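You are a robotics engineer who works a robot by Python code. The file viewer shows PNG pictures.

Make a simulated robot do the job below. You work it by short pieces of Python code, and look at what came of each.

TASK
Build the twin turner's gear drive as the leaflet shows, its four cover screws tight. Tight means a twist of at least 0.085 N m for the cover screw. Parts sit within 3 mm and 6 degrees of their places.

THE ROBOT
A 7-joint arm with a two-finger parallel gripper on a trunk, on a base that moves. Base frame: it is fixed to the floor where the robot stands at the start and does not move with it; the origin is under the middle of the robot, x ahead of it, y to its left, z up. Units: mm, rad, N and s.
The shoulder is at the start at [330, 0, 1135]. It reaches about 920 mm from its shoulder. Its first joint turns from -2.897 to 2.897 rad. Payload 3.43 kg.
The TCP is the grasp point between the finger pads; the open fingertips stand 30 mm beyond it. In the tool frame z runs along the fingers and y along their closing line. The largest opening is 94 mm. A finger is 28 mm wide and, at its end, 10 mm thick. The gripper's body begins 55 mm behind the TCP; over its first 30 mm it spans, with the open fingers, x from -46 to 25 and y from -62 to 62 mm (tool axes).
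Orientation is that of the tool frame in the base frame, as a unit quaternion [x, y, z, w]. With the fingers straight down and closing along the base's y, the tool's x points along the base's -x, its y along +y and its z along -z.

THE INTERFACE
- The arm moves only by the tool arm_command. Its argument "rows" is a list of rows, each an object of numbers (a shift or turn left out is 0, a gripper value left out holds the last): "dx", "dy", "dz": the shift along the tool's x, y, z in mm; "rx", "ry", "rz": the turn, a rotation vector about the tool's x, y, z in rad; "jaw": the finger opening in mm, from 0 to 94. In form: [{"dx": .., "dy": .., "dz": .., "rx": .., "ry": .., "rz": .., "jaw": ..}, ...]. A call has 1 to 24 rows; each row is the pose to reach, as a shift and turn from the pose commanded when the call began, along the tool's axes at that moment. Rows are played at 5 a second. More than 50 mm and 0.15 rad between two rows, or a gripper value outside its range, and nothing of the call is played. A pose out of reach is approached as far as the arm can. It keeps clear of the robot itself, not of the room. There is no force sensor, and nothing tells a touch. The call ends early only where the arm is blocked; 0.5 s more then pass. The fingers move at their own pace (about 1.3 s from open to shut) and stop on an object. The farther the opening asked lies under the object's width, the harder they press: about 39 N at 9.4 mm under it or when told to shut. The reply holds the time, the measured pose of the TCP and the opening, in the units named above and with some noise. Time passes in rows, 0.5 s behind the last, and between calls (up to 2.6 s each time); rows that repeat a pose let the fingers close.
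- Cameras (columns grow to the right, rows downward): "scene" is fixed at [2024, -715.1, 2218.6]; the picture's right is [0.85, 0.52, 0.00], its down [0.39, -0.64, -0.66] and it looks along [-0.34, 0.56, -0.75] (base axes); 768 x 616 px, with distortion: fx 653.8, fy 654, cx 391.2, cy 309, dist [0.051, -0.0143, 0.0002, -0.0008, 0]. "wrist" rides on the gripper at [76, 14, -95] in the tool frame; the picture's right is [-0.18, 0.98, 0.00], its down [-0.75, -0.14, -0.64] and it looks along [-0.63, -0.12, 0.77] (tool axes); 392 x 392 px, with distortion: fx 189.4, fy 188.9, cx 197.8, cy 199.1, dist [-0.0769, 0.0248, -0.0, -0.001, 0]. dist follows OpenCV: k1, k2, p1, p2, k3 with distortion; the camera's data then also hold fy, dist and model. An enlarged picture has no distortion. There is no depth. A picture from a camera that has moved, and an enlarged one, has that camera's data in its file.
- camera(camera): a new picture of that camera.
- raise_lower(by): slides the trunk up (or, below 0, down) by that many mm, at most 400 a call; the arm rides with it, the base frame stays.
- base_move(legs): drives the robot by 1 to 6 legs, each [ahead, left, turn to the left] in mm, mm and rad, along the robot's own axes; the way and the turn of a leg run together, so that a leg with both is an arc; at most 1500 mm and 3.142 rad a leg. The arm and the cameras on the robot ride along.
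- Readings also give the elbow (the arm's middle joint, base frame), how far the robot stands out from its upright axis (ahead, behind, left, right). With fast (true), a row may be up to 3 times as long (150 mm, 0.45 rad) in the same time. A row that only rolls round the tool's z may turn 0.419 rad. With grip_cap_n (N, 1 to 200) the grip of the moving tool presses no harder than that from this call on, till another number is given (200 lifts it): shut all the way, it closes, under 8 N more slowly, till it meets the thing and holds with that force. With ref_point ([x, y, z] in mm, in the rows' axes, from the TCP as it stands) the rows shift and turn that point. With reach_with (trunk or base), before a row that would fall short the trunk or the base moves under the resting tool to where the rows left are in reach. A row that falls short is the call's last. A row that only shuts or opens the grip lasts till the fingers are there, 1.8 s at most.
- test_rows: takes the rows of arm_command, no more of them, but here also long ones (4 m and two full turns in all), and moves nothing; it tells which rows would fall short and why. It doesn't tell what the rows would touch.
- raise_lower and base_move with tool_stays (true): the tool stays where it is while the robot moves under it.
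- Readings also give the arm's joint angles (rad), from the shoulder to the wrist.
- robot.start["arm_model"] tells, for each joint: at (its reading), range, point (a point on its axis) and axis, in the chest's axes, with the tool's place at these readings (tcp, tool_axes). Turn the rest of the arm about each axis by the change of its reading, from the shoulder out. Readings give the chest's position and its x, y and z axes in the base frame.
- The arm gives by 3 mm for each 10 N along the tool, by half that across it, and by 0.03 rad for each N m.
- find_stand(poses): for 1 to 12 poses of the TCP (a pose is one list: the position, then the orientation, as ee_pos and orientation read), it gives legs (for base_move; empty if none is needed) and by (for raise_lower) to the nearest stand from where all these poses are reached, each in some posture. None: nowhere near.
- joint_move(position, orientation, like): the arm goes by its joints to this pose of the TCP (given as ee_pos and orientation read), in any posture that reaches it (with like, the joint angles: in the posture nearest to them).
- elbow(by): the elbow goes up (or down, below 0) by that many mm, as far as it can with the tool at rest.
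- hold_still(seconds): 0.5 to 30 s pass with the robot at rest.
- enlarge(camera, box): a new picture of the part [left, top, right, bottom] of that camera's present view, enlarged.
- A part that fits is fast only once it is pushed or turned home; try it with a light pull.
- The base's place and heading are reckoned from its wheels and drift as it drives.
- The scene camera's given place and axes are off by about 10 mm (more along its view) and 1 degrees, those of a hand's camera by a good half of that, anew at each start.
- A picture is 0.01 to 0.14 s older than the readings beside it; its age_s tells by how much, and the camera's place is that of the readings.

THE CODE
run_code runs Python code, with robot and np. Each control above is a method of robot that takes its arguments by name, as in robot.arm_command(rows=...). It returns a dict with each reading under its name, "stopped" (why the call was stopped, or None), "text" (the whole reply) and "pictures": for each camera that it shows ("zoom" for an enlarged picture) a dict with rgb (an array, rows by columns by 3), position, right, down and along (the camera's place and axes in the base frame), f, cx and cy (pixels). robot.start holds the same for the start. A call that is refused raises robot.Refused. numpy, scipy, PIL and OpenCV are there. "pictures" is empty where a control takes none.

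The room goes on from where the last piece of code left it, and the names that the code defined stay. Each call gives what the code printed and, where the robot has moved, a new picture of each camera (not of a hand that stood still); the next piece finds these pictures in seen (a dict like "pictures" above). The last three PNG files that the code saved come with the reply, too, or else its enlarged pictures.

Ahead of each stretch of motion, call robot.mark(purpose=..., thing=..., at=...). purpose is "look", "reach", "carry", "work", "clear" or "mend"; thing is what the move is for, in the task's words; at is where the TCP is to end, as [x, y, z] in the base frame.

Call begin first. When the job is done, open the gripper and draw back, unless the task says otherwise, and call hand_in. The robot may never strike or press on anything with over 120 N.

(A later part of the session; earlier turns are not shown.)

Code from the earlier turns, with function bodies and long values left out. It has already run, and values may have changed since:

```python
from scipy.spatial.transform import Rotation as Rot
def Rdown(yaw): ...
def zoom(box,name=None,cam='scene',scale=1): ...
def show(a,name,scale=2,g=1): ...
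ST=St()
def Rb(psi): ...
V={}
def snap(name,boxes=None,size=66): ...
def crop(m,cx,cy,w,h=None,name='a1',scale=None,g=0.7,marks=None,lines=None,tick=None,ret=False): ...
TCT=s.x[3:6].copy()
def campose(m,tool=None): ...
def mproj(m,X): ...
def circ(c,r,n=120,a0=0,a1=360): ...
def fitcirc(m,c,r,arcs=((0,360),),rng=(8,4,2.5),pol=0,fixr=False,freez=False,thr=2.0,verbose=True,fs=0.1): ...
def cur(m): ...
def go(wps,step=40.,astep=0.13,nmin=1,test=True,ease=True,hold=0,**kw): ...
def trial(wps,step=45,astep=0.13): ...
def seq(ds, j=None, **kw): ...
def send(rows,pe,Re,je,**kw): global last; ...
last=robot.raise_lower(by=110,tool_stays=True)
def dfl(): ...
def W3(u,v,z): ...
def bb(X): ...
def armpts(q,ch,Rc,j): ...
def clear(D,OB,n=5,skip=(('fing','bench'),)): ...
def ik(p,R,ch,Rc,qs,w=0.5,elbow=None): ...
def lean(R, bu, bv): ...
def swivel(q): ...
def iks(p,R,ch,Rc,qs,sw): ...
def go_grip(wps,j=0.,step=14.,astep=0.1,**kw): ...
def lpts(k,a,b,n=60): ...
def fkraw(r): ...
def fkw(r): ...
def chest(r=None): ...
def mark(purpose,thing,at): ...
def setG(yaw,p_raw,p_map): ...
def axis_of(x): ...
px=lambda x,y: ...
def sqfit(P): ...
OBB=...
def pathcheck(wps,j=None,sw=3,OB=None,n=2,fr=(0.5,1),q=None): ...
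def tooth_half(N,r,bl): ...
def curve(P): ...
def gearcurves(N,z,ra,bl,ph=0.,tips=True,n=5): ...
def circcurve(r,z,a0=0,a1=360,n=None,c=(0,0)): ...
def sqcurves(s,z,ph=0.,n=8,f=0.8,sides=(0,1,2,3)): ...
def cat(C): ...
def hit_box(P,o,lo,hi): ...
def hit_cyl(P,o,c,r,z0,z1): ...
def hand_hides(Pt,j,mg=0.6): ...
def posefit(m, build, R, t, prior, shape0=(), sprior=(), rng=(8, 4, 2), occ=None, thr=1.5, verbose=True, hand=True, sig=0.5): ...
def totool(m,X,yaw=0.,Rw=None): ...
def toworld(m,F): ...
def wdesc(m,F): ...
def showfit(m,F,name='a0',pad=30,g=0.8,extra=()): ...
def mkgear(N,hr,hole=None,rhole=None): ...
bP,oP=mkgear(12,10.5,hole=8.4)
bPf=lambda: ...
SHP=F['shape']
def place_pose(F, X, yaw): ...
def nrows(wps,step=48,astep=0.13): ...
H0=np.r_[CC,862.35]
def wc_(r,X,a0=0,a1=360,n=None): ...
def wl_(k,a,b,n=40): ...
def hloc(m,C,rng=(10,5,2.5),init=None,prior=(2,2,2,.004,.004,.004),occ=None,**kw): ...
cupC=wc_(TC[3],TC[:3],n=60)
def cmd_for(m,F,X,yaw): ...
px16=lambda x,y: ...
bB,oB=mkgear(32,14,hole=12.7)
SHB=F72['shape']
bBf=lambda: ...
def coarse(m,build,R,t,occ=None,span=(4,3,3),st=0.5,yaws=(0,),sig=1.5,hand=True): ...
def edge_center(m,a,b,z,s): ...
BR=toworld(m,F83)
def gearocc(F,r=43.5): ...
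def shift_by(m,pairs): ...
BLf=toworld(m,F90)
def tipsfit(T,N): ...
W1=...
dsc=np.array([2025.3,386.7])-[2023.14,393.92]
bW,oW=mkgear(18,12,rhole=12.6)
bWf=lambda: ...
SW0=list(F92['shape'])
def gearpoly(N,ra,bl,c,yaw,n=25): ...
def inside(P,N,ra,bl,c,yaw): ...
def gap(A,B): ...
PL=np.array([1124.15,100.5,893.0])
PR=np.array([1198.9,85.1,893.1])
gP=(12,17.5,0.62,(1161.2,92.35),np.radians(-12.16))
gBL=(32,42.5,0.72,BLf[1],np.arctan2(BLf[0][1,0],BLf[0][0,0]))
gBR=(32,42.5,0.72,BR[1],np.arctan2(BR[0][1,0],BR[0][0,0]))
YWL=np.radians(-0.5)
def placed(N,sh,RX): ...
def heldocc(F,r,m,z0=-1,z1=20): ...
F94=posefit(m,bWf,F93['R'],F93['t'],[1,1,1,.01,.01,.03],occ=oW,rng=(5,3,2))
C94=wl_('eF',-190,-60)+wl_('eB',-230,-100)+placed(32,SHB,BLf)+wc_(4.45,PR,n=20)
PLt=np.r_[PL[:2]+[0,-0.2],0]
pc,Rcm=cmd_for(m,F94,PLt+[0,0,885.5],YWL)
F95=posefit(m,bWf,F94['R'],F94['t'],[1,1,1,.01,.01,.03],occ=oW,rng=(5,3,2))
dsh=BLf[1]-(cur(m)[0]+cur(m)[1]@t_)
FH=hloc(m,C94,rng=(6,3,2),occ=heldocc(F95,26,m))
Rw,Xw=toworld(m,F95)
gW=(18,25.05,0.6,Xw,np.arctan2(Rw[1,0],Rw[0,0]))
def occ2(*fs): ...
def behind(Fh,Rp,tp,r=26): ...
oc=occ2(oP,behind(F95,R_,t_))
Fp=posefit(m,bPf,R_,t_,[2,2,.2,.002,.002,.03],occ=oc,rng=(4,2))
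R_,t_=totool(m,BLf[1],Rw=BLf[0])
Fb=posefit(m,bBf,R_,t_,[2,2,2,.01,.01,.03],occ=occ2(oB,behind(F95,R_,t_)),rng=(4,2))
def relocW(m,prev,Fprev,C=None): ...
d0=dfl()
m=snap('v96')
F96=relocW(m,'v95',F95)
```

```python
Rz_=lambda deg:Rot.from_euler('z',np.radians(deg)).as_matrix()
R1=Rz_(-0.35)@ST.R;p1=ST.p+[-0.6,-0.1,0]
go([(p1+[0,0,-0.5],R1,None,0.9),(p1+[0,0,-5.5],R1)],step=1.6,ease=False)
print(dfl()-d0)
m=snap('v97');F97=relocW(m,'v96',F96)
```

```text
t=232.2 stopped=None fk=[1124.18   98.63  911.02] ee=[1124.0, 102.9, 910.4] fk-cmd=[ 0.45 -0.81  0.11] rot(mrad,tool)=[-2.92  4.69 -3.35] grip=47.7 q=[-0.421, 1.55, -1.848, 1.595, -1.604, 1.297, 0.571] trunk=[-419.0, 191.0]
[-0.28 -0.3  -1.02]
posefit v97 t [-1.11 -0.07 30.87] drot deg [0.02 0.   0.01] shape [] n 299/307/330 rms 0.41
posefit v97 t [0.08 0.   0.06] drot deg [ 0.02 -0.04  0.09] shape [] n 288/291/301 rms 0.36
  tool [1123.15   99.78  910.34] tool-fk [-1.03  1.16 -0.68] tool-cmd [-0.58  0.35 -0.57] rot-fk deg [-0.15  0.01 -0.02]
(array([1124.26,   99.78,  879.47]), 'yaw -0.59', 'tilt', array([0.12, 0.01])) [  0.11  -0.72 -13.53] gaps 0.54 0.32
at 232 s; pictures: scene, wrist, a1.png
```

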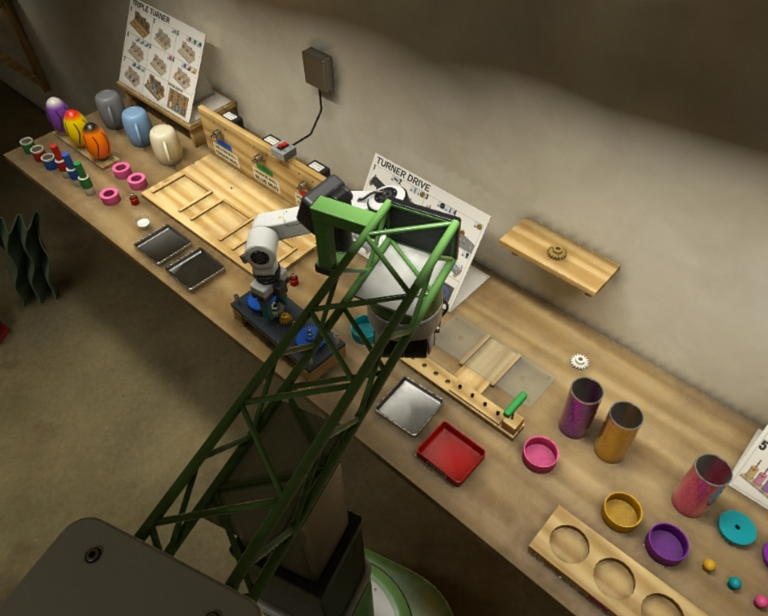

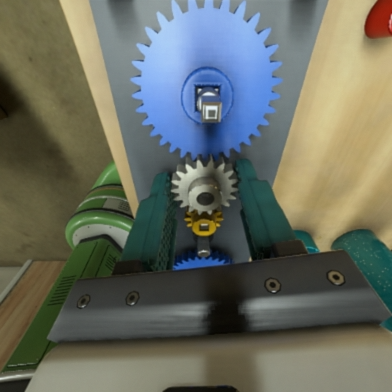

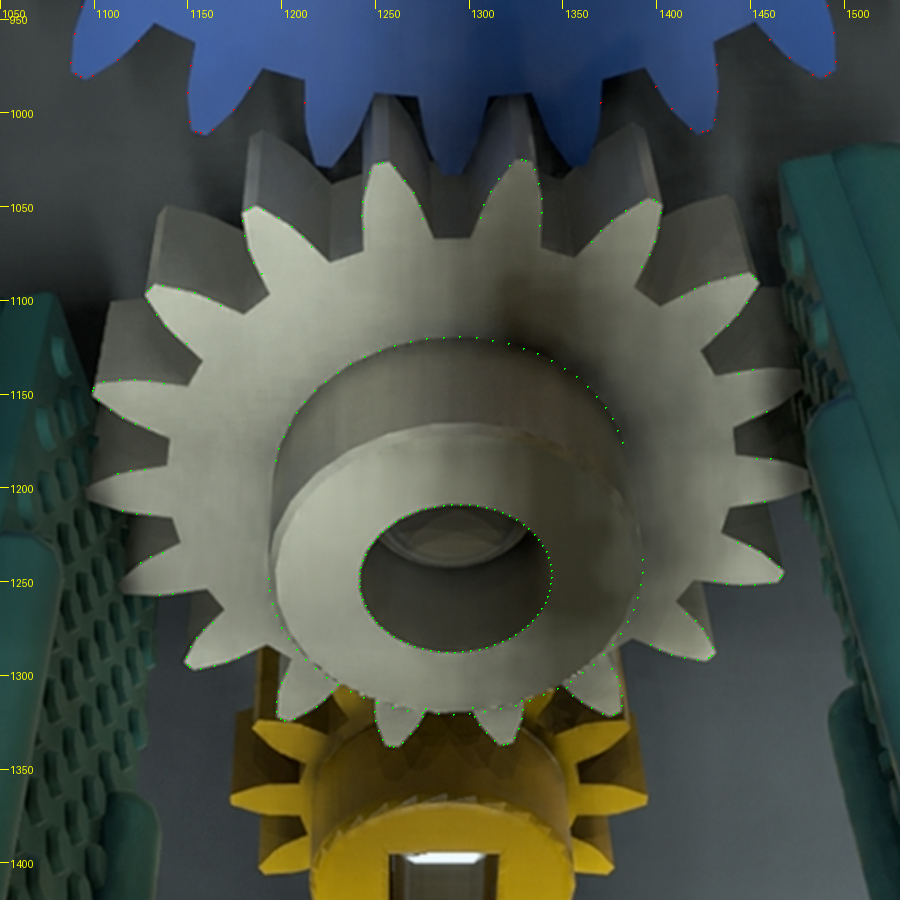

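```python
d0=dfl()
go((ST.p+[0,0.4,-8.6],None),step=3)
print(dfl()-d0)
m=snap('v98');F98=relocW(m,'v97',F97)
if toworld(m,F98)[1][2]<873.2:
    mark('clear','white idler gear',ST.p+[0,0,58])
    send([dict(dz=-1.5,jaw=64.)],ST.p+[0,0,1.5],ST.R,64.)
    go([(ST.p+[0,0,14],None,None,14),(ST.p+[0,0,58],None,None,28)],ease=False)
    m=snap('v99');show(m['rgb'][100:1650,600:2000],'a0',0.75,0.7)
```

```text
t=233.4 stopped=None fk=[1123.73   99.68  903.57] ee=[1122.8, 103.9, 903.9] fk-cmd=[-0.01 -0.16  1.26] rot(mrad,tool)=[-1.09 -2.68 -1.66] grip=47.7 q=[-0.426, 1.538, -1.857, 1.578, -1.606, 1.293, 0.562] trunk=[-419.0, 191.0]
[ 0.46  0.65 -1.15]
posefit v98 t [-1.12 -0.07 30.88] drot deg [-0.01 -0.08  0.  ] shape [] n 290/305/330 rms 0.40
posefit v98 t [-0.13 -0.31  0.83] drot deg [ 0.04  0.08 -0.11] shape [] n 276/277/284 rms 0.37
  tool [1123.06  100.14  902.72] tool-fk [-0.67  0.46 -0.86] tool-cmd [-0.68  0.3   0.41] rot-fk deg [-0.19 -0.07  0.08]
(array([1124.45,  100.05,  871.84]), 'yaw -0.58', 'tilt', array([-0.46,  0.17])) [  0.3   -0.45 -21.16] gaps 0.21 0.48
 t=234.3 stopped=None fk=[1121.96   98.94  904.07] ee=[1122.0, 103.5, 902.2] fk-cmd=[-1.77 -0.9   0.26] rot(mrad,tool)=[ 0.06  0.01 -3.87] grip=63.6 q=[-0.428, 1.538, -1.855, 1.576, -1.606, 1.292, 0.56] trunk=[-419.0, 191.0]
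 t=235.4 stopped=None fk=[1123.89   98.6   961.18] ee=[1123.2, 103.8, 962.0] fk-cmd=[ 0.16 -1.23 -0.63] rot(mrad,tool)=[ 1.22 -3.59 -1.52] grip=63.6 q=[-0.408, 1.621, -1.787, 1.621, -1.527, 1.36, 0.567] trunk=[-419.0, 191.0]
at 235 s; pictures: scene, wrist, a1.png, a0.png
```

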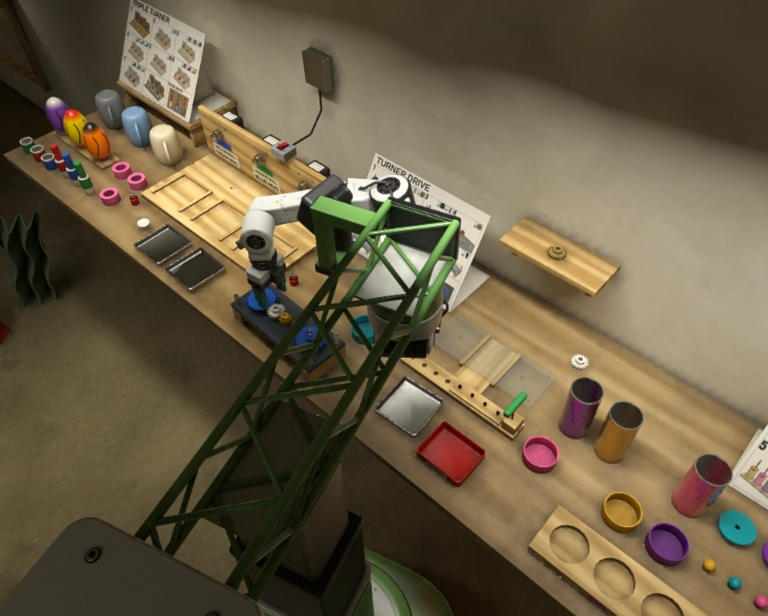

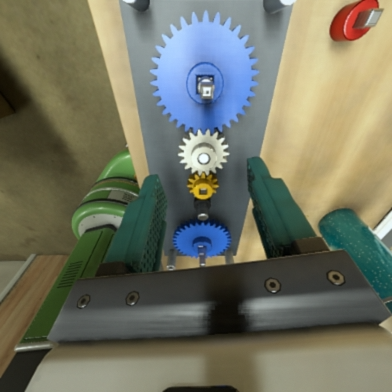

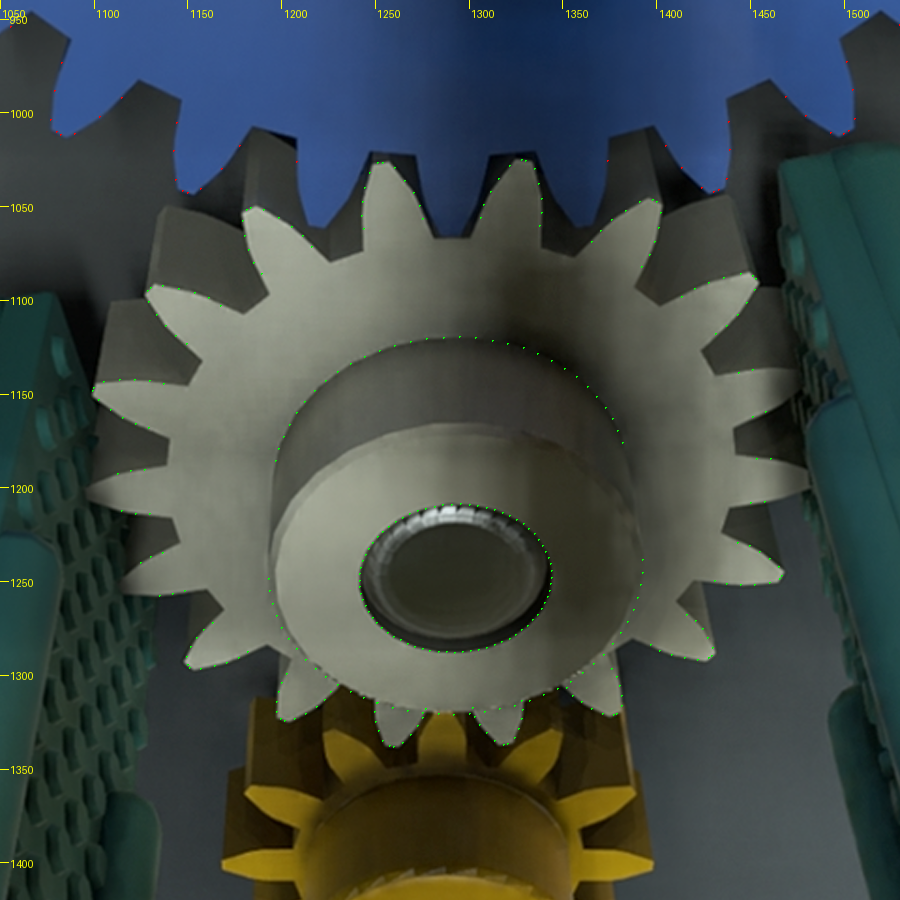

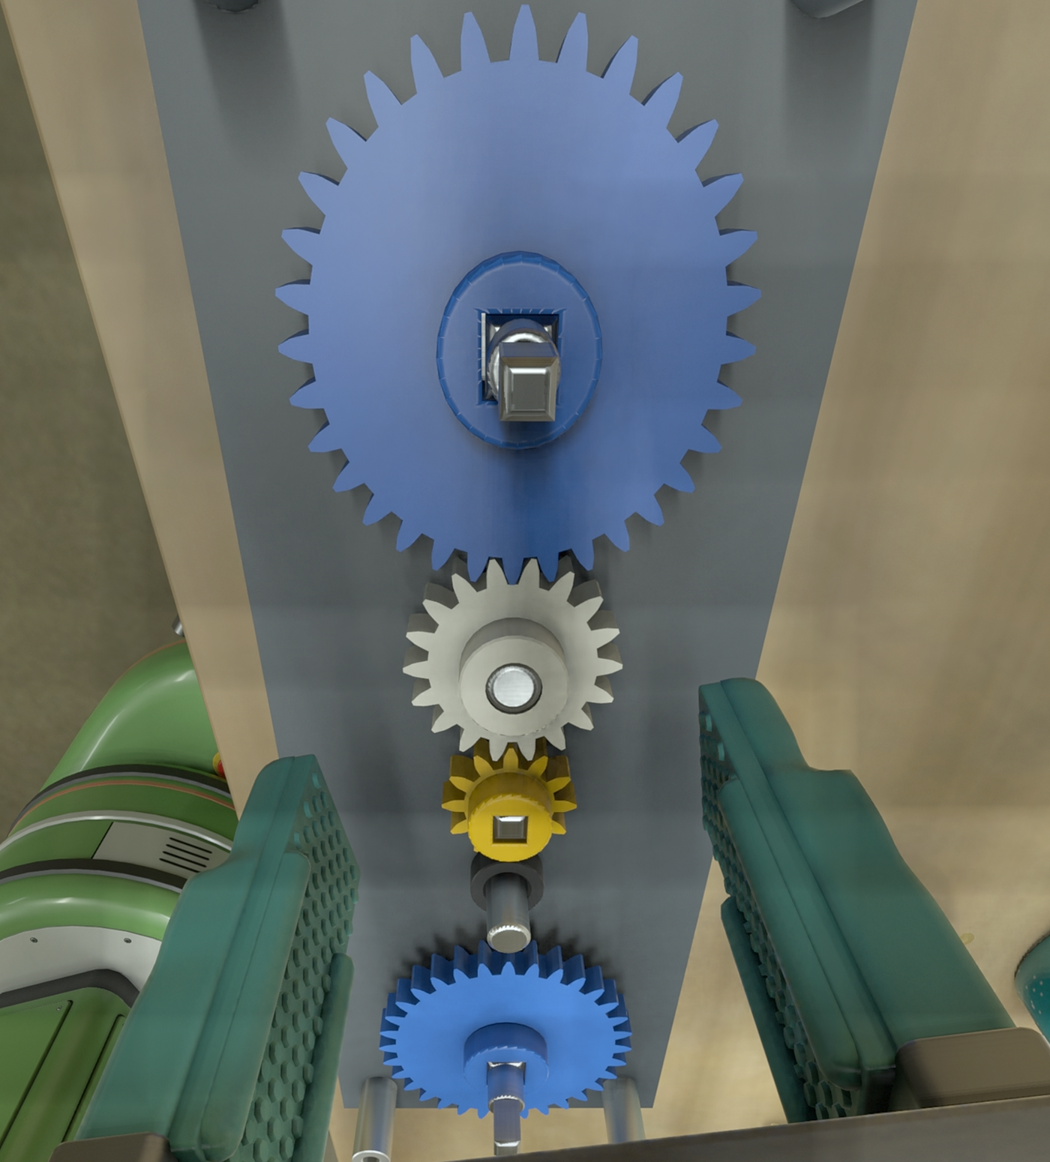

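```python
m=V['v99'];m['tool']=(m['fk'][0]+[-1,0.8,-0.5],m['fk'][1])
R_,t_=totool(m,BLf[1],Rw=BLf[0]);R_,t_=coarse(m,bBf,R_,t_,oB,span=(2,2,1));m['tool']=(m['tool'][0]+BLf[1]-(cur(m)[0]+cur(m)[1]@t_),m['tool'][1])
FH=hloc(m,wl_('eF',-190,80)+wl_('eB',-230,50)+placed(32,SHB,BR)+wc_(4.45,PR,n=20)+placed(32,SHB,BLf),rng=(6,3,2))
for nm,b,o,X,y in [('pinion',bPf,oP,np.r_[gP[3],872.4],gP[4]),('whiteL',bWf,oW,np.r_[PL[:2],872.2],np.radians(-0.6)),('blueR',bBf,oB,BR[1],gBR[4]),('blueL',bBf,oB,BLf[1],gBL[4])]:
    R_,t_=totool(m,X,y);R_,t_=coarse(m,b,R_,t_,o,span=(1.5,1.5,0),yaws=np.radians([-2,-1,0,1,2]));F=posefit(m,b,R_,t_,[1,1,.3,.003,.003,.03],occ=o,rng=(4,2),verbose=False);print(nm,wdesc(m,F),F['n'])
OBB['shelf']=((345,451,1030),(635,590,1075));OBB['brk']=((597,472,990),(624,590,1035));OBB['cover']=((300,245,800),(640,385,822))
OBB['purple']=((700,232,800),(786,320,950));OBB['gold']=((799,233,800),(885,321,950))
XW1=np.r_[W1[0]+dsc,800.2];print(bb(XW1))
ch,Rc=chest();qn=np.array(last['joint angles'])
qs,_=iks(W3(600,350,1000),Rb(60),ch,Rc,np.array([1.3,1.6,-1.7,1.8,-1.6,1.4,-2.0]),3)
def Rtl(yaw_w,lean_deg): return Rdown(np.radians(yaw_w))@Rot.from_euler('y',-np.radians(lean_deg)).as_matrix()
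print(Rtl(80,10)[:,2])
for yw in (46.4,66.4,86.4):
  for ln in (8,12,16):
    R=Rtl(yw,ln);p=XW1+[0,0,4]-R[:,2]*30
    q,e=iks(p,R,ch,Rc,qs,3);print(yw,ln,round(e,1),'q7 %.2f'%q[6],clear(armpts(q,ch,Rc,64),OBB,4))
```

```text
posefit v99 t [ 0.01 -0.1   0.8 ] drot deg [ 0.06 -0.14 -0.12] shape [] n 552/560/579 rms 0.31
  tool [1122.4    99.5   961.47] tool-fk [-1.49  0.9   0.29] tool-cmd [-1.33 -0.33 -0.34] rot-fk deg [-0.06  0.14  0.12]
pinion (array([1161.21,   92.32,  872.64]), 'yaw -12.09', 'tilt', array([ 0.29, -0.06])) 204
whiteL (array([1124.4 ,  100.07,  871.12]), 'yaw -0.71', 'tilt', array([-0.43,  0.09])) 328
blueR (array([1259.89,   72.41,  872.62]), 'yaw -12.16', 'tilt', array([-0.06,  0.04])) 445
blueL (array([1063.34,  112.22,  872.12]), 'yaw -11.81', 'tilt', array([-0.08,  0.09])) 450
[654.  444.2 800.2]
[ 0.03  0.17 -0.98]
46.4 8 0.0 q7 -2.15 [(-5.4, 'wrist', 'shelf'), (0.1, 'flange', 'shelf'), (14.4, 'flange', 'brk'), (16.8, 'wrist', 'brk')]
46.4 12 0.0 q7 -2.09 [(0.6, 'wrist', 'shelf'), (8.0, 'flange', 'shelf'), (22.7, 'flange', 'brk'), (24.3, 'wrist', 'brk')]
46.4 16 0.0 q7 -2.03 [(5.7, 'wrist', 'shelf'), (21.1, 'flange', 'shelf'), (29.8, 'wrist', 'brk'), (32.3, 'flange', 'brk')]
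66.4 8 0.0 q7 -2.53 [(1.0, 'flange', 'shelf'), (2.1, 'wrist', 'shelf'), (20.9, 'flange', 'brk'), (24.7, 'wrist', 'brk')]
66.4 12 0.0 q7 -2.49 [(14.1, 'wrist', 'shelf'), (15.5, 'flange', 'shelf'), (30.1, 'flange', 'brk'), (37.6, 'wrist', 'brk')]
66.4 16 0.0 q7 -2.44 [(25.4, 'wrist', 'shelf'), (29.6, 'flange', 'shelf'), (41.0, 'flange', 'brk'), (46.1, 'fing', 'cover')]
86.4 8 0.0 q7 -2.93 [(5.3, 'wrist', 'shelf'), (7.3, 'flange', 'shelf'), (20.5, 'cam', 'purple'), (25.1, 'flange', 'brk')]
86.4 12 0.0 q7 -2.91 [(19.5, 'cam', 'purple'), (20.9, 'flange', 'shelf'), (21.6, 'wrist', 'shelf'), (35.7, 'fing', 'cover')]
86.4 16 0.0 q7 -2.89 [(18.6, 'cam', 'purple'), (33.6, 'fing', 'cover'), (35.2, 'flange', 'shelf'), (36.7, 'wrist', 'shelf')]
at 235 s; pictures: none, as the robot has not moved
```

```python
gP=(12,17.5,0.62,(1161.2,92.33),np.radians(-12.12));gBR=(32,42.5,0.72,(1259.95,72.38),np.radians(-12.2))
Rg=Rtl(66.4,15)
PG=XW1+Rg[:,0]*[-4,-4,0]+[0,0,3.2]-Rg[:,2]*30
mark('reach','white idler gear',PG)
w=[(W3(40,70,1000),Rb(12)),(W3(150,140,1022),Rb(20)),(W3(320,245,1024),Rtl(28,4)),(W3(490,290,1005),Rtl(50,10)),(W3(600,350,960),Rg),(W3(635,400,905),Rg,None,35),(PG-Rg[:,2]*32,Rg,None,25)]
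print(nrows(w,45));pathcheck(w+[(PG,Rg)],j=64,fr=(0.5,1),n=3);print(trial(w+[(PG,Rg)]))
```

```text
23
[  3.2  36.1 980.9] e0.0 d454 q7 0.53 [(30.8, 'fing', 'shafts'), (54.8, 'fing', 'housing'), (110.8, 'body', 'shafts')]
[  40.   70. 1000.] e0.0 d423 q7 0.48 [(51.2, 'fing', 'shafts'), (74.0, 'fing', 'housing'), (130.1, 'body', 'shafts')]
[  95.  105. 1011.] e0.0 d381 q7 0.37 [(76.3, 'fing', 'shafts'), (81.4, 'fing', 'teal'), (85.0, 'fing', 'housing')]
[ 150.  140. 1022.] e0.0 d346 q7 0.22 [(51.4, 'fing', 'teal'), (99.4, 'fing', 'housing'), (112.4, 'upper', 'shelf')]
[ 235.   192.5 1023. ] e0.0 d312 q7 -0.13 [(29.0, 'fing', 'teal'), (107.6, 'body', 'teal'), (115.8, 'upper', 'shelf')]
[ 320.  245. 1024.] e0.0 d303 q7 -0.56 [(93.3, 'fing', 'teal'), (126.5, 'cam', 'teal'), (133.6, 'body', 'teal')]
[ 405.   267.5 1014.5] e0.0 d286 q7 -0.99 [(138.6, 'body', 'shelf'), (143.3, 'fing', 'shelf'), (151.3, 'fore', 'shelf')]
[ 490.  290. 1005.] e0.0 d292 q7 -1.48 [(114.0, 'fing', 'key'), (121.7, 'body', 'shelf'), (127.8, 'fing', 'shelf')]
[545.  320.  982.5] e0.0 d322 q7 -1.84 [(82.3, 'fing', 'key'), (95.2, 'body', 'shelf'), (107.9, 'fing', 'shelf')]
[600. 350. 960.] e0.0 d363 q7 -2.19 [(58.3, 'fing', 'purple'), (69.6, 'body', 'shelf'), (81.8, 'body', 'purple')]
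[617.5 375.  932.5] e0.0 d398 q7 -2.27 [(48.7, 'body', 'shelf'), (49.3, 'fing', 'purple'), (53.5, 'body', 'purple')]
[635. 400. 905.] e0.0 d434 q7 -2.35 [(31.6, 'body', 'shelf'), (41.5, 'body', 'purple'), (41.7, 'body', 'brk')]
[643.  416.2 884.1] e0.0 d457 q7 -2.39 [(31.6, 'body', 'brk'), (32.5, 'flange', 'shelf'), (35.1, 'body', 'shelf')]
[651.  432.4 863.3] e0.0 d481 q7 -2.43 [(22.3, 'flange', 'shelf'), (25.3, 'body', 'brk'), (25.7, 'wrist', 'shelf')]
[652.  436.4 847.8] e0.0 d490 q7 -2.44 [(22.5, 'flange', 'shelf'), (22.8, 'wrist', 'shelf'), (34.5, 'body', 'brk')]
[653.  440.4 832.4] e0.0 d500 q7 -2.46 [(20.0, 'wrist', 'shelf'), (22.7, 'flange', 'shelf'), (35.0, 'flange', 'brk')]
every row is in reach
at 235 s; pictures: scene, wrist
```

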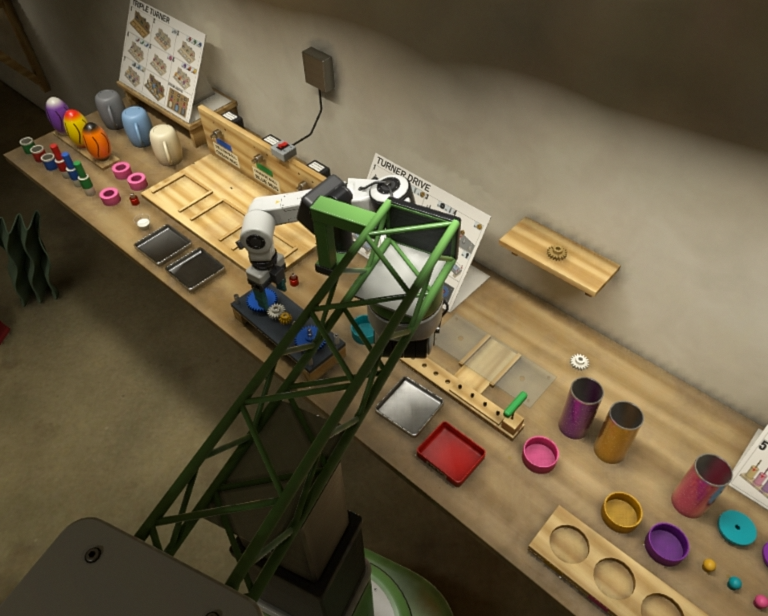

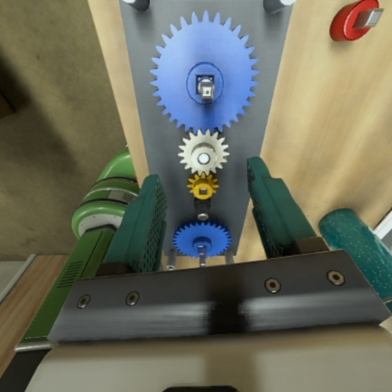

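```python
go(w,step=45)
m=snap('v100');show(m['rgb'],'a0',0.5,0.7)
R_,t_=totool(m,XW1,np.radians(66.4));R_,t_=coarse(m,bWf,R_,t_,oW,span=(7,7,0),st=0.7,yaws=np.radians([-2,0,2]))
F100=posefit(m,bWf,R_,t_,[2,2,3,.003,.003,.03],occ=oW,rng=(6,3,2));print(wdesc(m,F100));showfit(m,F100,'a1',g=1.1)
p=zoom([540,200,720,380],None);show(p['rgb'],'a2',1.3,0.7)
```

```text
t=240.4 stopped=None fk=[1870.77  409.18  861.99] ee=[1876.1, 398.7, 860.8] fk-cmd=[ 0.27 -0.61 -1.29] rot(mrad,tool)=[0.86 3.16 3.02] grip=63.6 q=[1.504, 1.557, -1.983, 1.66, -1.824, 0.97, -2.353] trunk=[-419.0, 191.0]
posefit v100 t [ 2.37 -0.82 63.69] drot deg [-0.16  0.01  0.1 ] shape [] n 336/340/350 rms 0.36
(array([1877.16,  421.66,  799.81]), 'yaw 66.50', 'tilt', array([-0.15,  0.08]))
at 240 s; pictures: scene, wrist, a0.png, a1.png, a2.png
```

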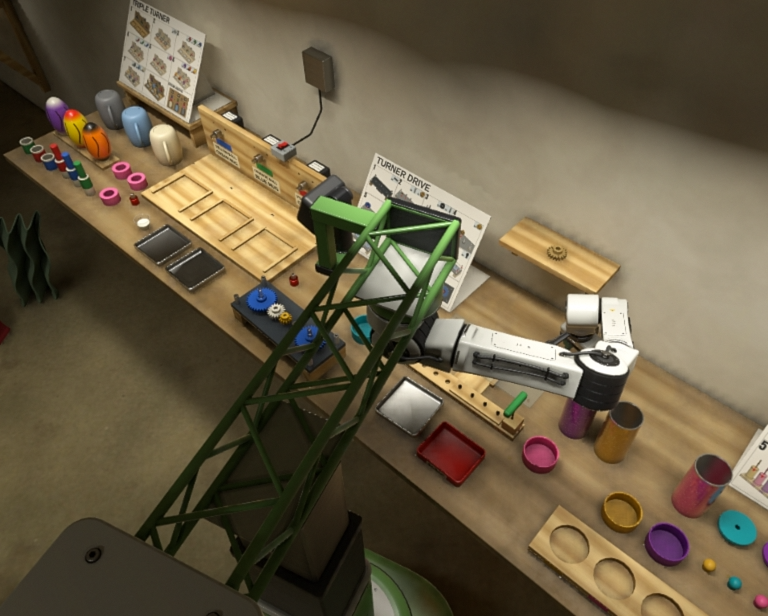

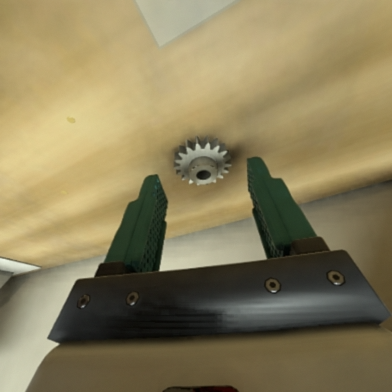

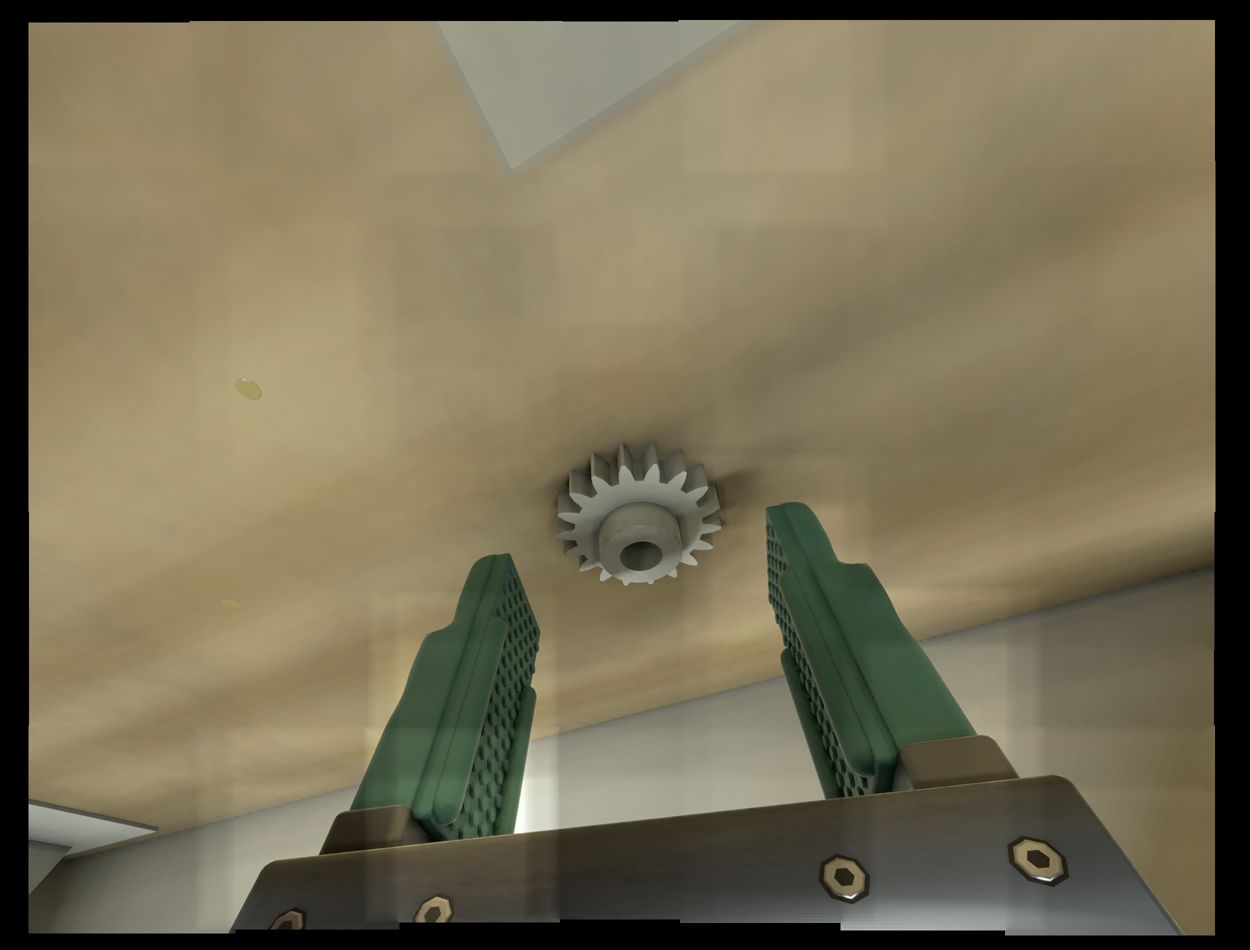

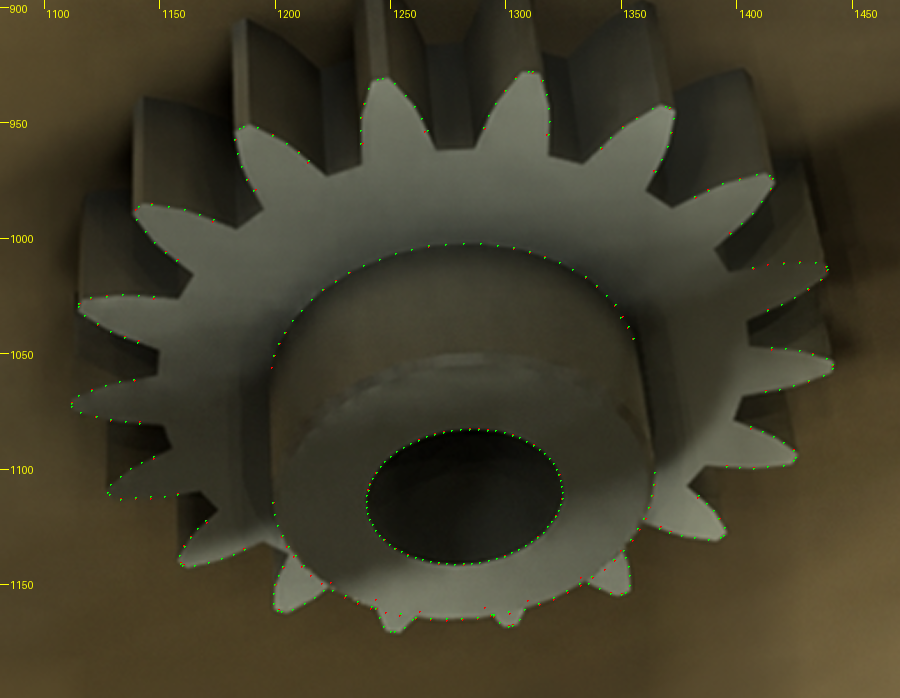

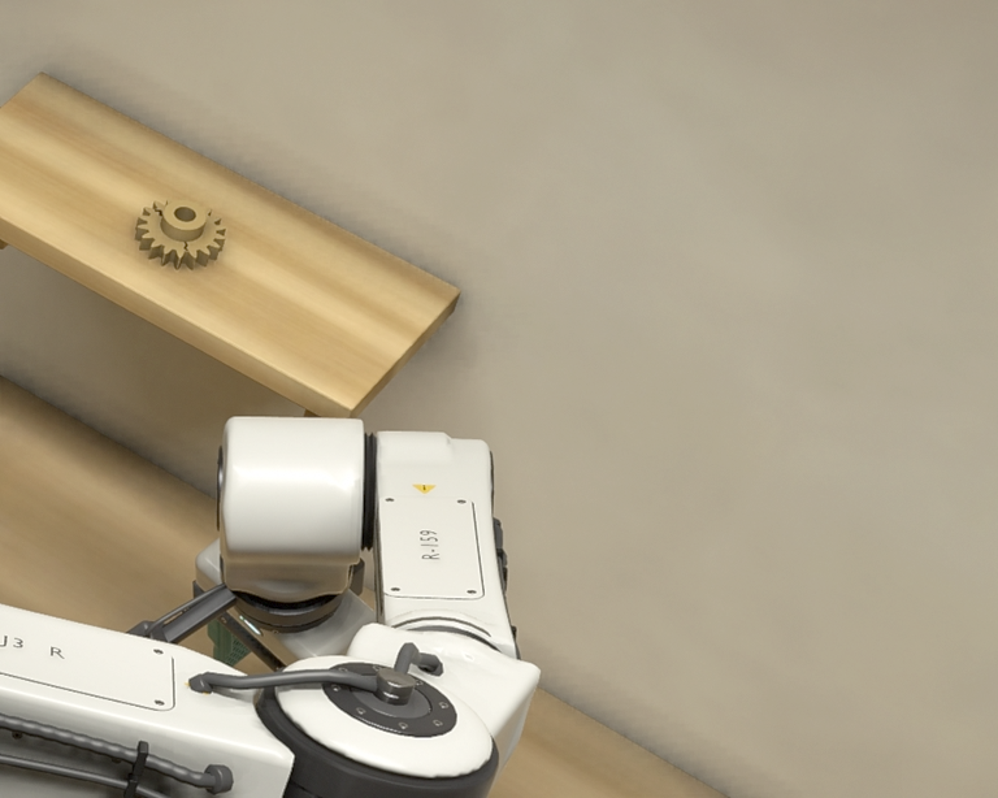

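```python
d=F100['t']-[4,0,33.9]
seq([d*[0.6,0.6,0.25],d*[1,1,0.58],d*[1,1,0.86],d],j=0)
m=snap('v101',[(120,100,290,260)])
R_,t_=coarse(m,bWf,F100['R'],np.array([4,0,33.5]),oW,span=(3,1,3))
F101=posefit(m,bWf,R_,t_,[3,3,2,.01,.01,.03],occ=oW,rng=(5,3,2));print(wdesc(m,F101));showfit(m,F101,pad=60,g=0.9)
for y in np.arange(-22.5,-18.9,0.5):
    gW2=(18,25.05,0.6,PR+[-0.3,0,0],np.radians(y));print(y,round(gap(gW2,gP),2),round(gap(gW2,gBR),2))
```

```text
t=242.9 stopped=None fk=[1876.23  417.65  833.73] ee=[1882.5, 407.6, 833.4] fk-cmd=[ 1.27 -0.32 -1.2 ] rot(mrad,tool)=[0.78 2.31 1.85] grip=47.6 q=[1.475, 1.508, -2.011, 1.583, -1.843, 0.935, -2.381] trunk=[-419.0, 191.0]
posefit v101 t [ 5.17 -0.1  33.29] drot deg [-0.    0.07 -0.12] shape [] n 280/288/306 rms 0.38
(array([1877.76,  420.85,  800.23]), 'yaw 66.45', 'tilt', array([-0.15,  0.1 ]))
-22.5 -0.11 0.07
-22.0 0.15 0.27
-21.5 0.3 0.43
-21.0 0.48 0.62
-20.5 0.66 0.55
-20.0 0.74 0.36
-19.5 0.56 0.18
-19.0 0.36 -0.1
at 243 s; pictures: scene, wrist, a0.png
```

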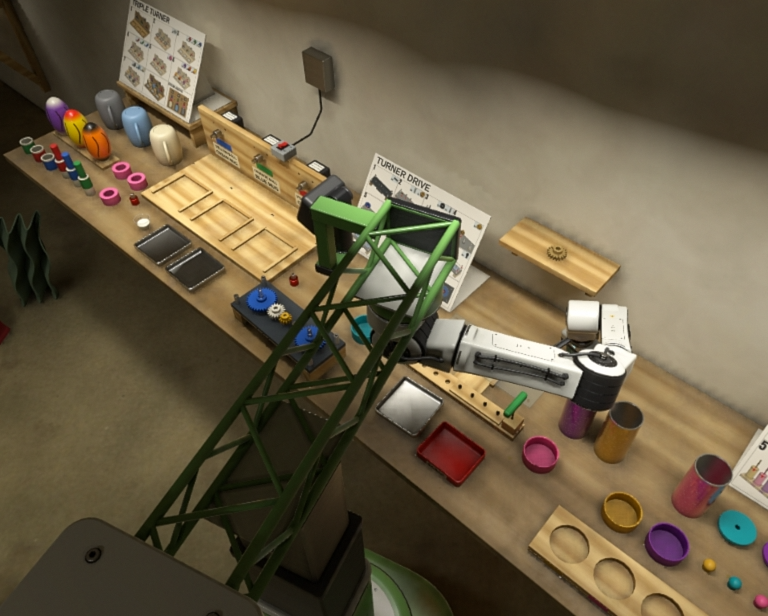

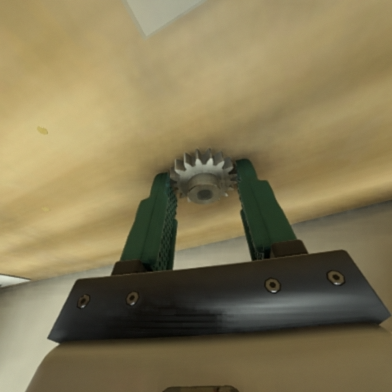

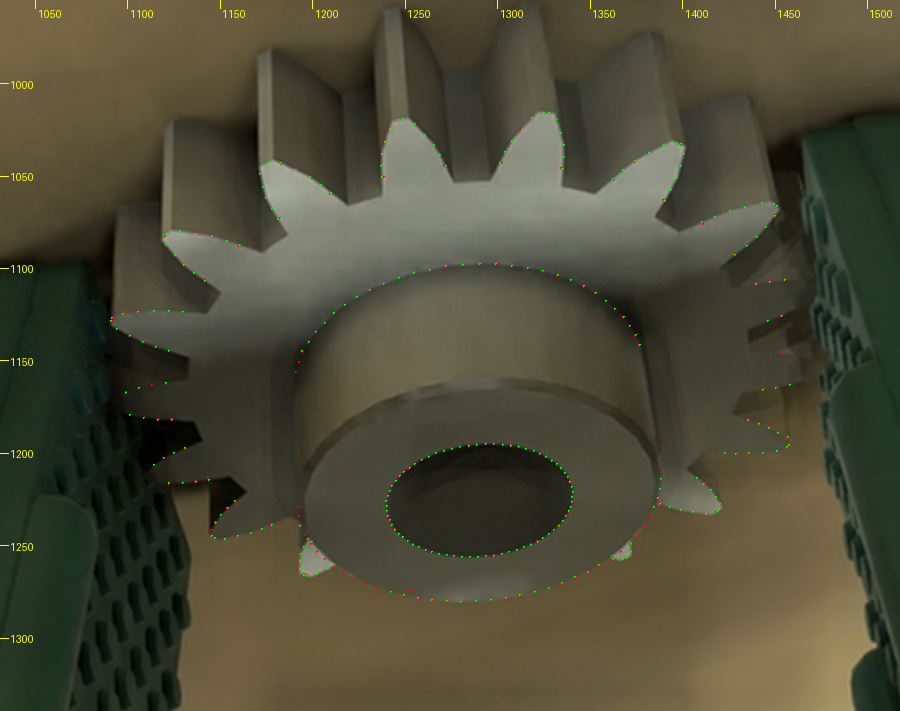

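```python
YWR=np.radians(-0.7);PRt=np.r_[PR[:2]+[-0.3,0],0]
ph_,Rh=place_pose(F101,PRt+[0,0,900],YWR)
mark('carry','white idler gear',ph_-[0,0,28])
w1=[(ST.p-Rg[:,2]*30,None,None,14),(W3(635,400,905),None,None,28),(W3(600,350,962),None,None,35)]
go(w1)
assert last['grip_width']>45
w2=[(W3(490,290,1008),Rtl(50,15)),(W3(320,245,1028),Rtl(26,15)),(W3(150,130,1022),Rtl(6,15)),(W3(50,20,975),Rh),(ph_+[1,0,12],Rh,None,28),(ph_+[1,0,1],Rh,None,14)]
print(nrows(w2,42));pathcheck(w2,j=50,fr=(1,))
go(w2,step=42)
assert last['grip_width']>45
m=snap('v102');show(m['rgb'],'a0',0.5,0.7)
```

```text
t=245.0 stopped=None fk=[1807.88  336.6   962.19] ee=[1812.3, 326.0, 960.8] fk-cmd=[ 1.42 -0.44  0.19] rot(mrad,tool)=[-1.06  1.14  1.64] grip=47.6 q=[1.641, 1.745, -1.855, 2.087, -1.791, 1.093, -2.11] trunk=[-419.0, 191.0]
20
[ 490.  290. 1008.] e0.0 d275 q7 -1.41 [(120.8, 'fing', 'key'), (127.6, 'body', 'shelf')]
[ 320.  245. 1028.] e0.0 d300 q7 -0.40 [(103.5, 'fing', 'teal'), (107.8, 'cam', 'teal')]
[ 150.  130. 1022.] e0.0 d381 q7 0.35 [(66.6, 'fing', 'teal'), (96.6, 'fing', 'housing')]
[ 50.  20. 975.] e0.0 d458 q7 0.61 [(22.3, 'fing', 'shafts'), (46.3, 'fing', 'housing')]
[ 40.1  -0.1 945.5] e0.0 d471 q7 0.63 [(6.6, 'fing', 'shafts'), (16.8, 'fing', 'housing')]
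[ 40.1  -0.1 934.5] e0.0 d473 q7 0.62 [(5.8, 'fing', 'housing'), (6.6, 'fing', 'shafts')]
 t=249.4 stopped=None fk=[1194.05   85.7   930.77] ee=[1193.4, 88.1, 931.2] fk-cmd=[-1.99  0.54 -3.72] rot(mrad,tool)=[-1.56  1.52 -4.2 ] grip=47.6 q=[-0.393, 1.546, -1.829, 1.688, -1.477, 1.529, 0.616] trunk=[-419.0, 191.0]
at 249 s; pictures: scene, wrist, a0.png
```

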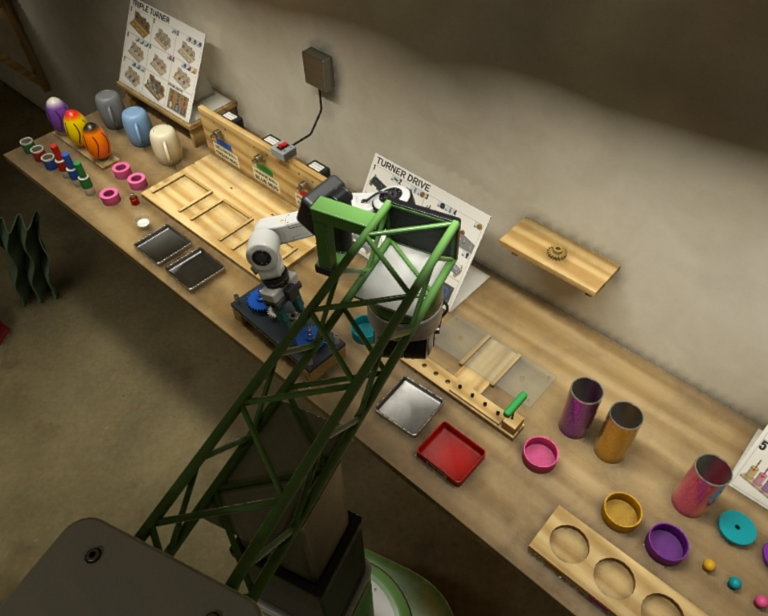

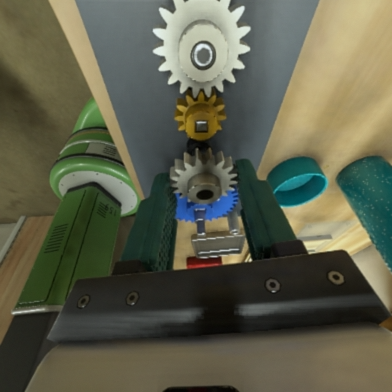

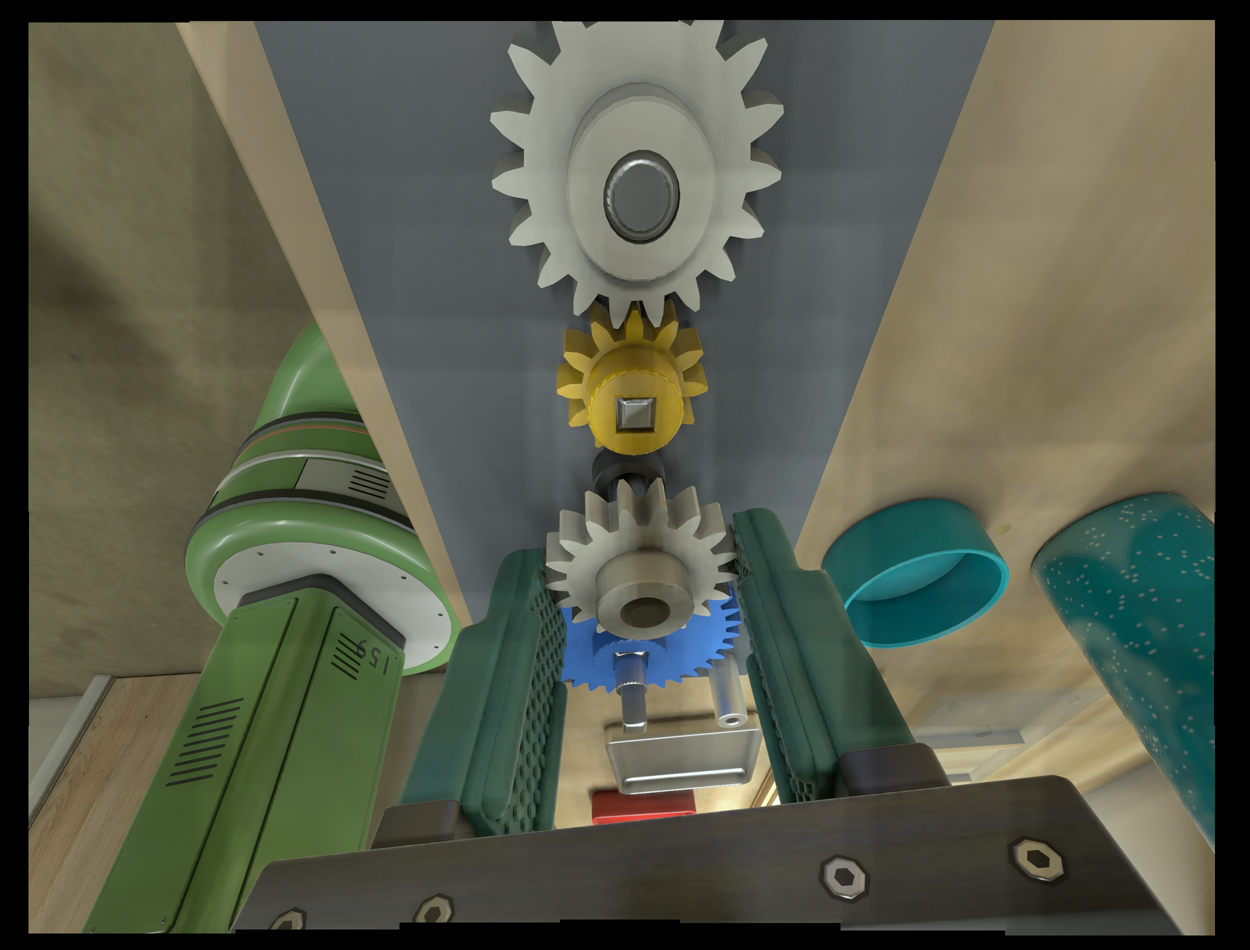

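```python
RXP=(Rot.from_euler('z',gP[4]).as_matrix(),np.r_[gP[3],872.45]);RXWL=(Rz_(-0.7),np.array([1124.4,100.07,872.1]))
CR=wl_('eF',-110,20)+wl_('eB',-150,-10)+cupC+placed(12,SHP,RXP)+[(P@RXP[0].T+RXP[1]-H0,T@RXP[0].T) for P,T in sqcurves(SHP[4],SHP[3]-0.3)]+placed(18,SW0,RXWL)
def relocR(m,prev,Fprev,first=False):
    if prev: m['tool']=(m['fk'][0]+V[prev]['tool'][0]-V[prev]['fk'][0],V[prev]['tool'][1]@V[prev]['fk'][1].T@m['fk'][1])
    F=posefit(m,bWf,Fprev['R'],Fprev['t'],[1,1,1,.01,.01,.03],occ=oW,rng=(5,3,2))
    R_,t_=totool(m,RXP[1],Rw=RXP[0]);R_,t_=coarse(m,bPf,R_,t_,occ2(oP,behind(F,R_,t_)),span=(2.5,2.5,1));m['tool']=(cur(m)[0]+RXP[1]-(cur(m)[0]+cur(m)[1]@t_),cur(m)[1])
    def oc(P,o):
        Pw=P+cur(m)[0];ow=campose(m)[1];return heldocc(F,26,m,-0.5,10.5)(P,o)|heldocc(F,12.5,m)(P,o)|(hit_cyl(Pw,ow,gP[3],10.2,882.6,892)&(Pw[:,2]<890))
    FH=hloc(m,CR,rng=(6,3,2),occ=oc)
    Rw,Xw=toworld(m,F);gW=(18,25.05,0.6,Xw,np.arctan2(Rw[1,0],Rw[0,0]));print(wdesc(m,F),Xw-PRt,'gaps',round(gap(gW,gP),2),round(gap(gW,gBR),2))
    crop(m,1290,1040,620,760,'a1',g=0.9,lines=[FH['uv'],F['uv'],mproj(m,circ(np.r_[PR[:2],872.3],7.1,60))],scale=1.5);return F
m=V['v102'];F102=relocR(m,None,F101)
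```

```text
posefit v102 t [ 5.26 -0.09 33.26] drot deg [-0.04  0.06 -0.  ] shape [] n 290/295/306 rms 0.39
posefit v102 t [-0.04 -0.1   0.2 ] drot deg [0.03 0.05 0.04] shape [] n 213/229/346 rms 0.47
  tool [1194.19   86.3   932.06] tool-fk [0.15 0.6  1.28] tool-cmd [-1.84  1.14 -2.44] rot-fk deg [-0.03 -0.05 -0.04]
(array([1197.64,   86.26,  898.56]), 'yaw -0.49', 'tilt', array([0.1 , 0.04])) [ -0.96   1.16 898.56] gaps -0.66 0.14
at 249 s; pictures: a1.png
```

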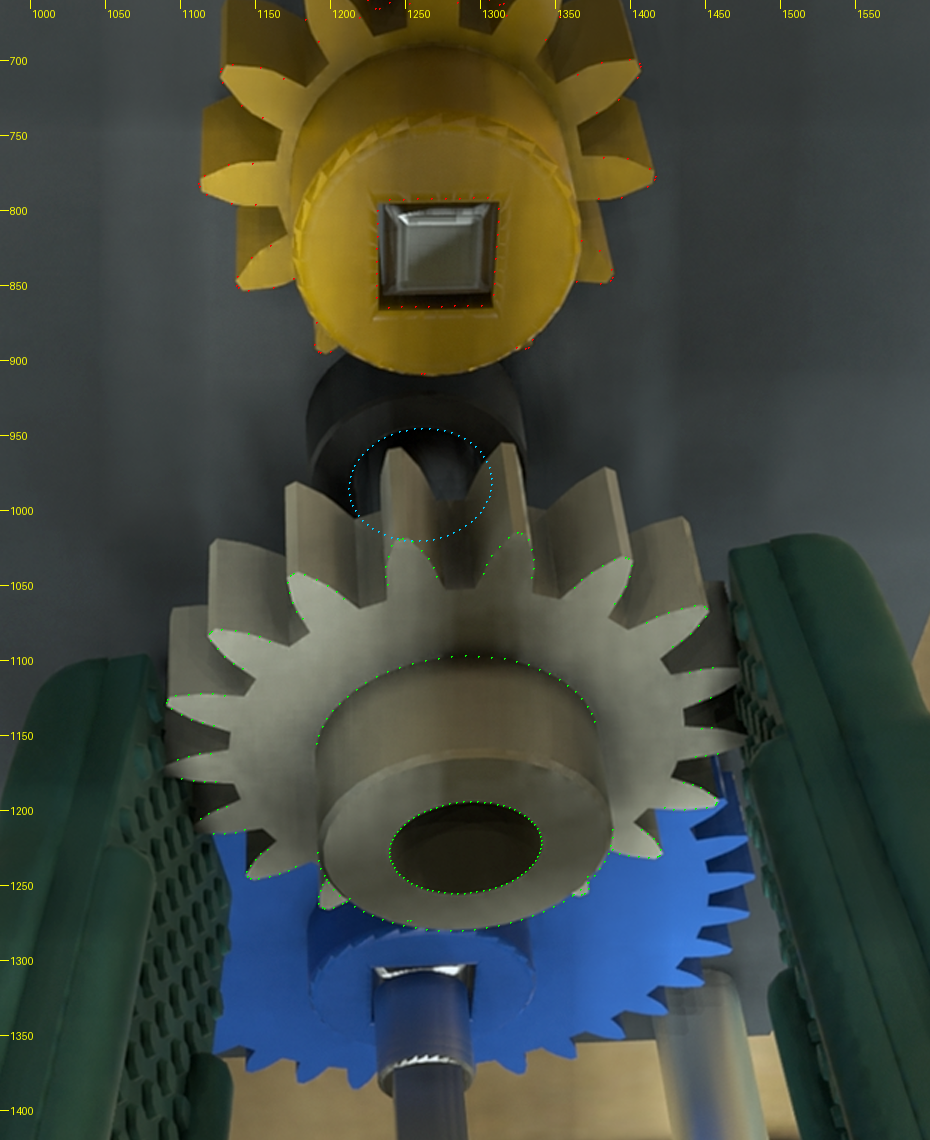

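```python
pc,Rcm=cmd_for(m,F102,PRt+[-0.7,0.1,885.0],YWR)
go([(pc+[0,0,11],Rcm,None,2.5),(pc,Rcm)],step=3.5)
d0=dfl()
m=snap('v103');F103=relocR(m,'v102',F102)
```

```text
t=250.8 stopped=None fk=[1195.31   83.38  922.21] ee=[1195.5, 86.2, 923.8] fk-cmd=[-0.93 -0.71  1.28] rot(mrad,tool)=[ 1.52 -1.23  2.03] grip=47.6 q=[-0.398, 1.532, -1.841, 1.682, -1.485, 1.52, 0.627] trunk=[-419.0, 191.0]
posefit v103 t [ 5.25 -0.09 33.27] drot deg [ 0.01 -0.    0.  ] shape [] n 293/298/306 rms 0.39
posefit v103 t [ 0.44  0.25 -1.08] drot deg [-0.05 -0.02 -0.06] shape [] n 208/232/346 rms 0.47
  tool [1195.42   84.23  923.4 ] tool-fk [0.11 0.85 1.19] tool-cmd [-0.82  0.14  2.47] rot-fk deg [ 0.02 -0.03  0.01]
(array([1199.02,   84.17,  889.92]), 'yaw -1.03', 'tilt', array([-0.14,  0.02])) [  0.42  -0.93 889.92] gaps 0.59 -0.39
at 251 s; pictures: scene, wrist, a1.png
```

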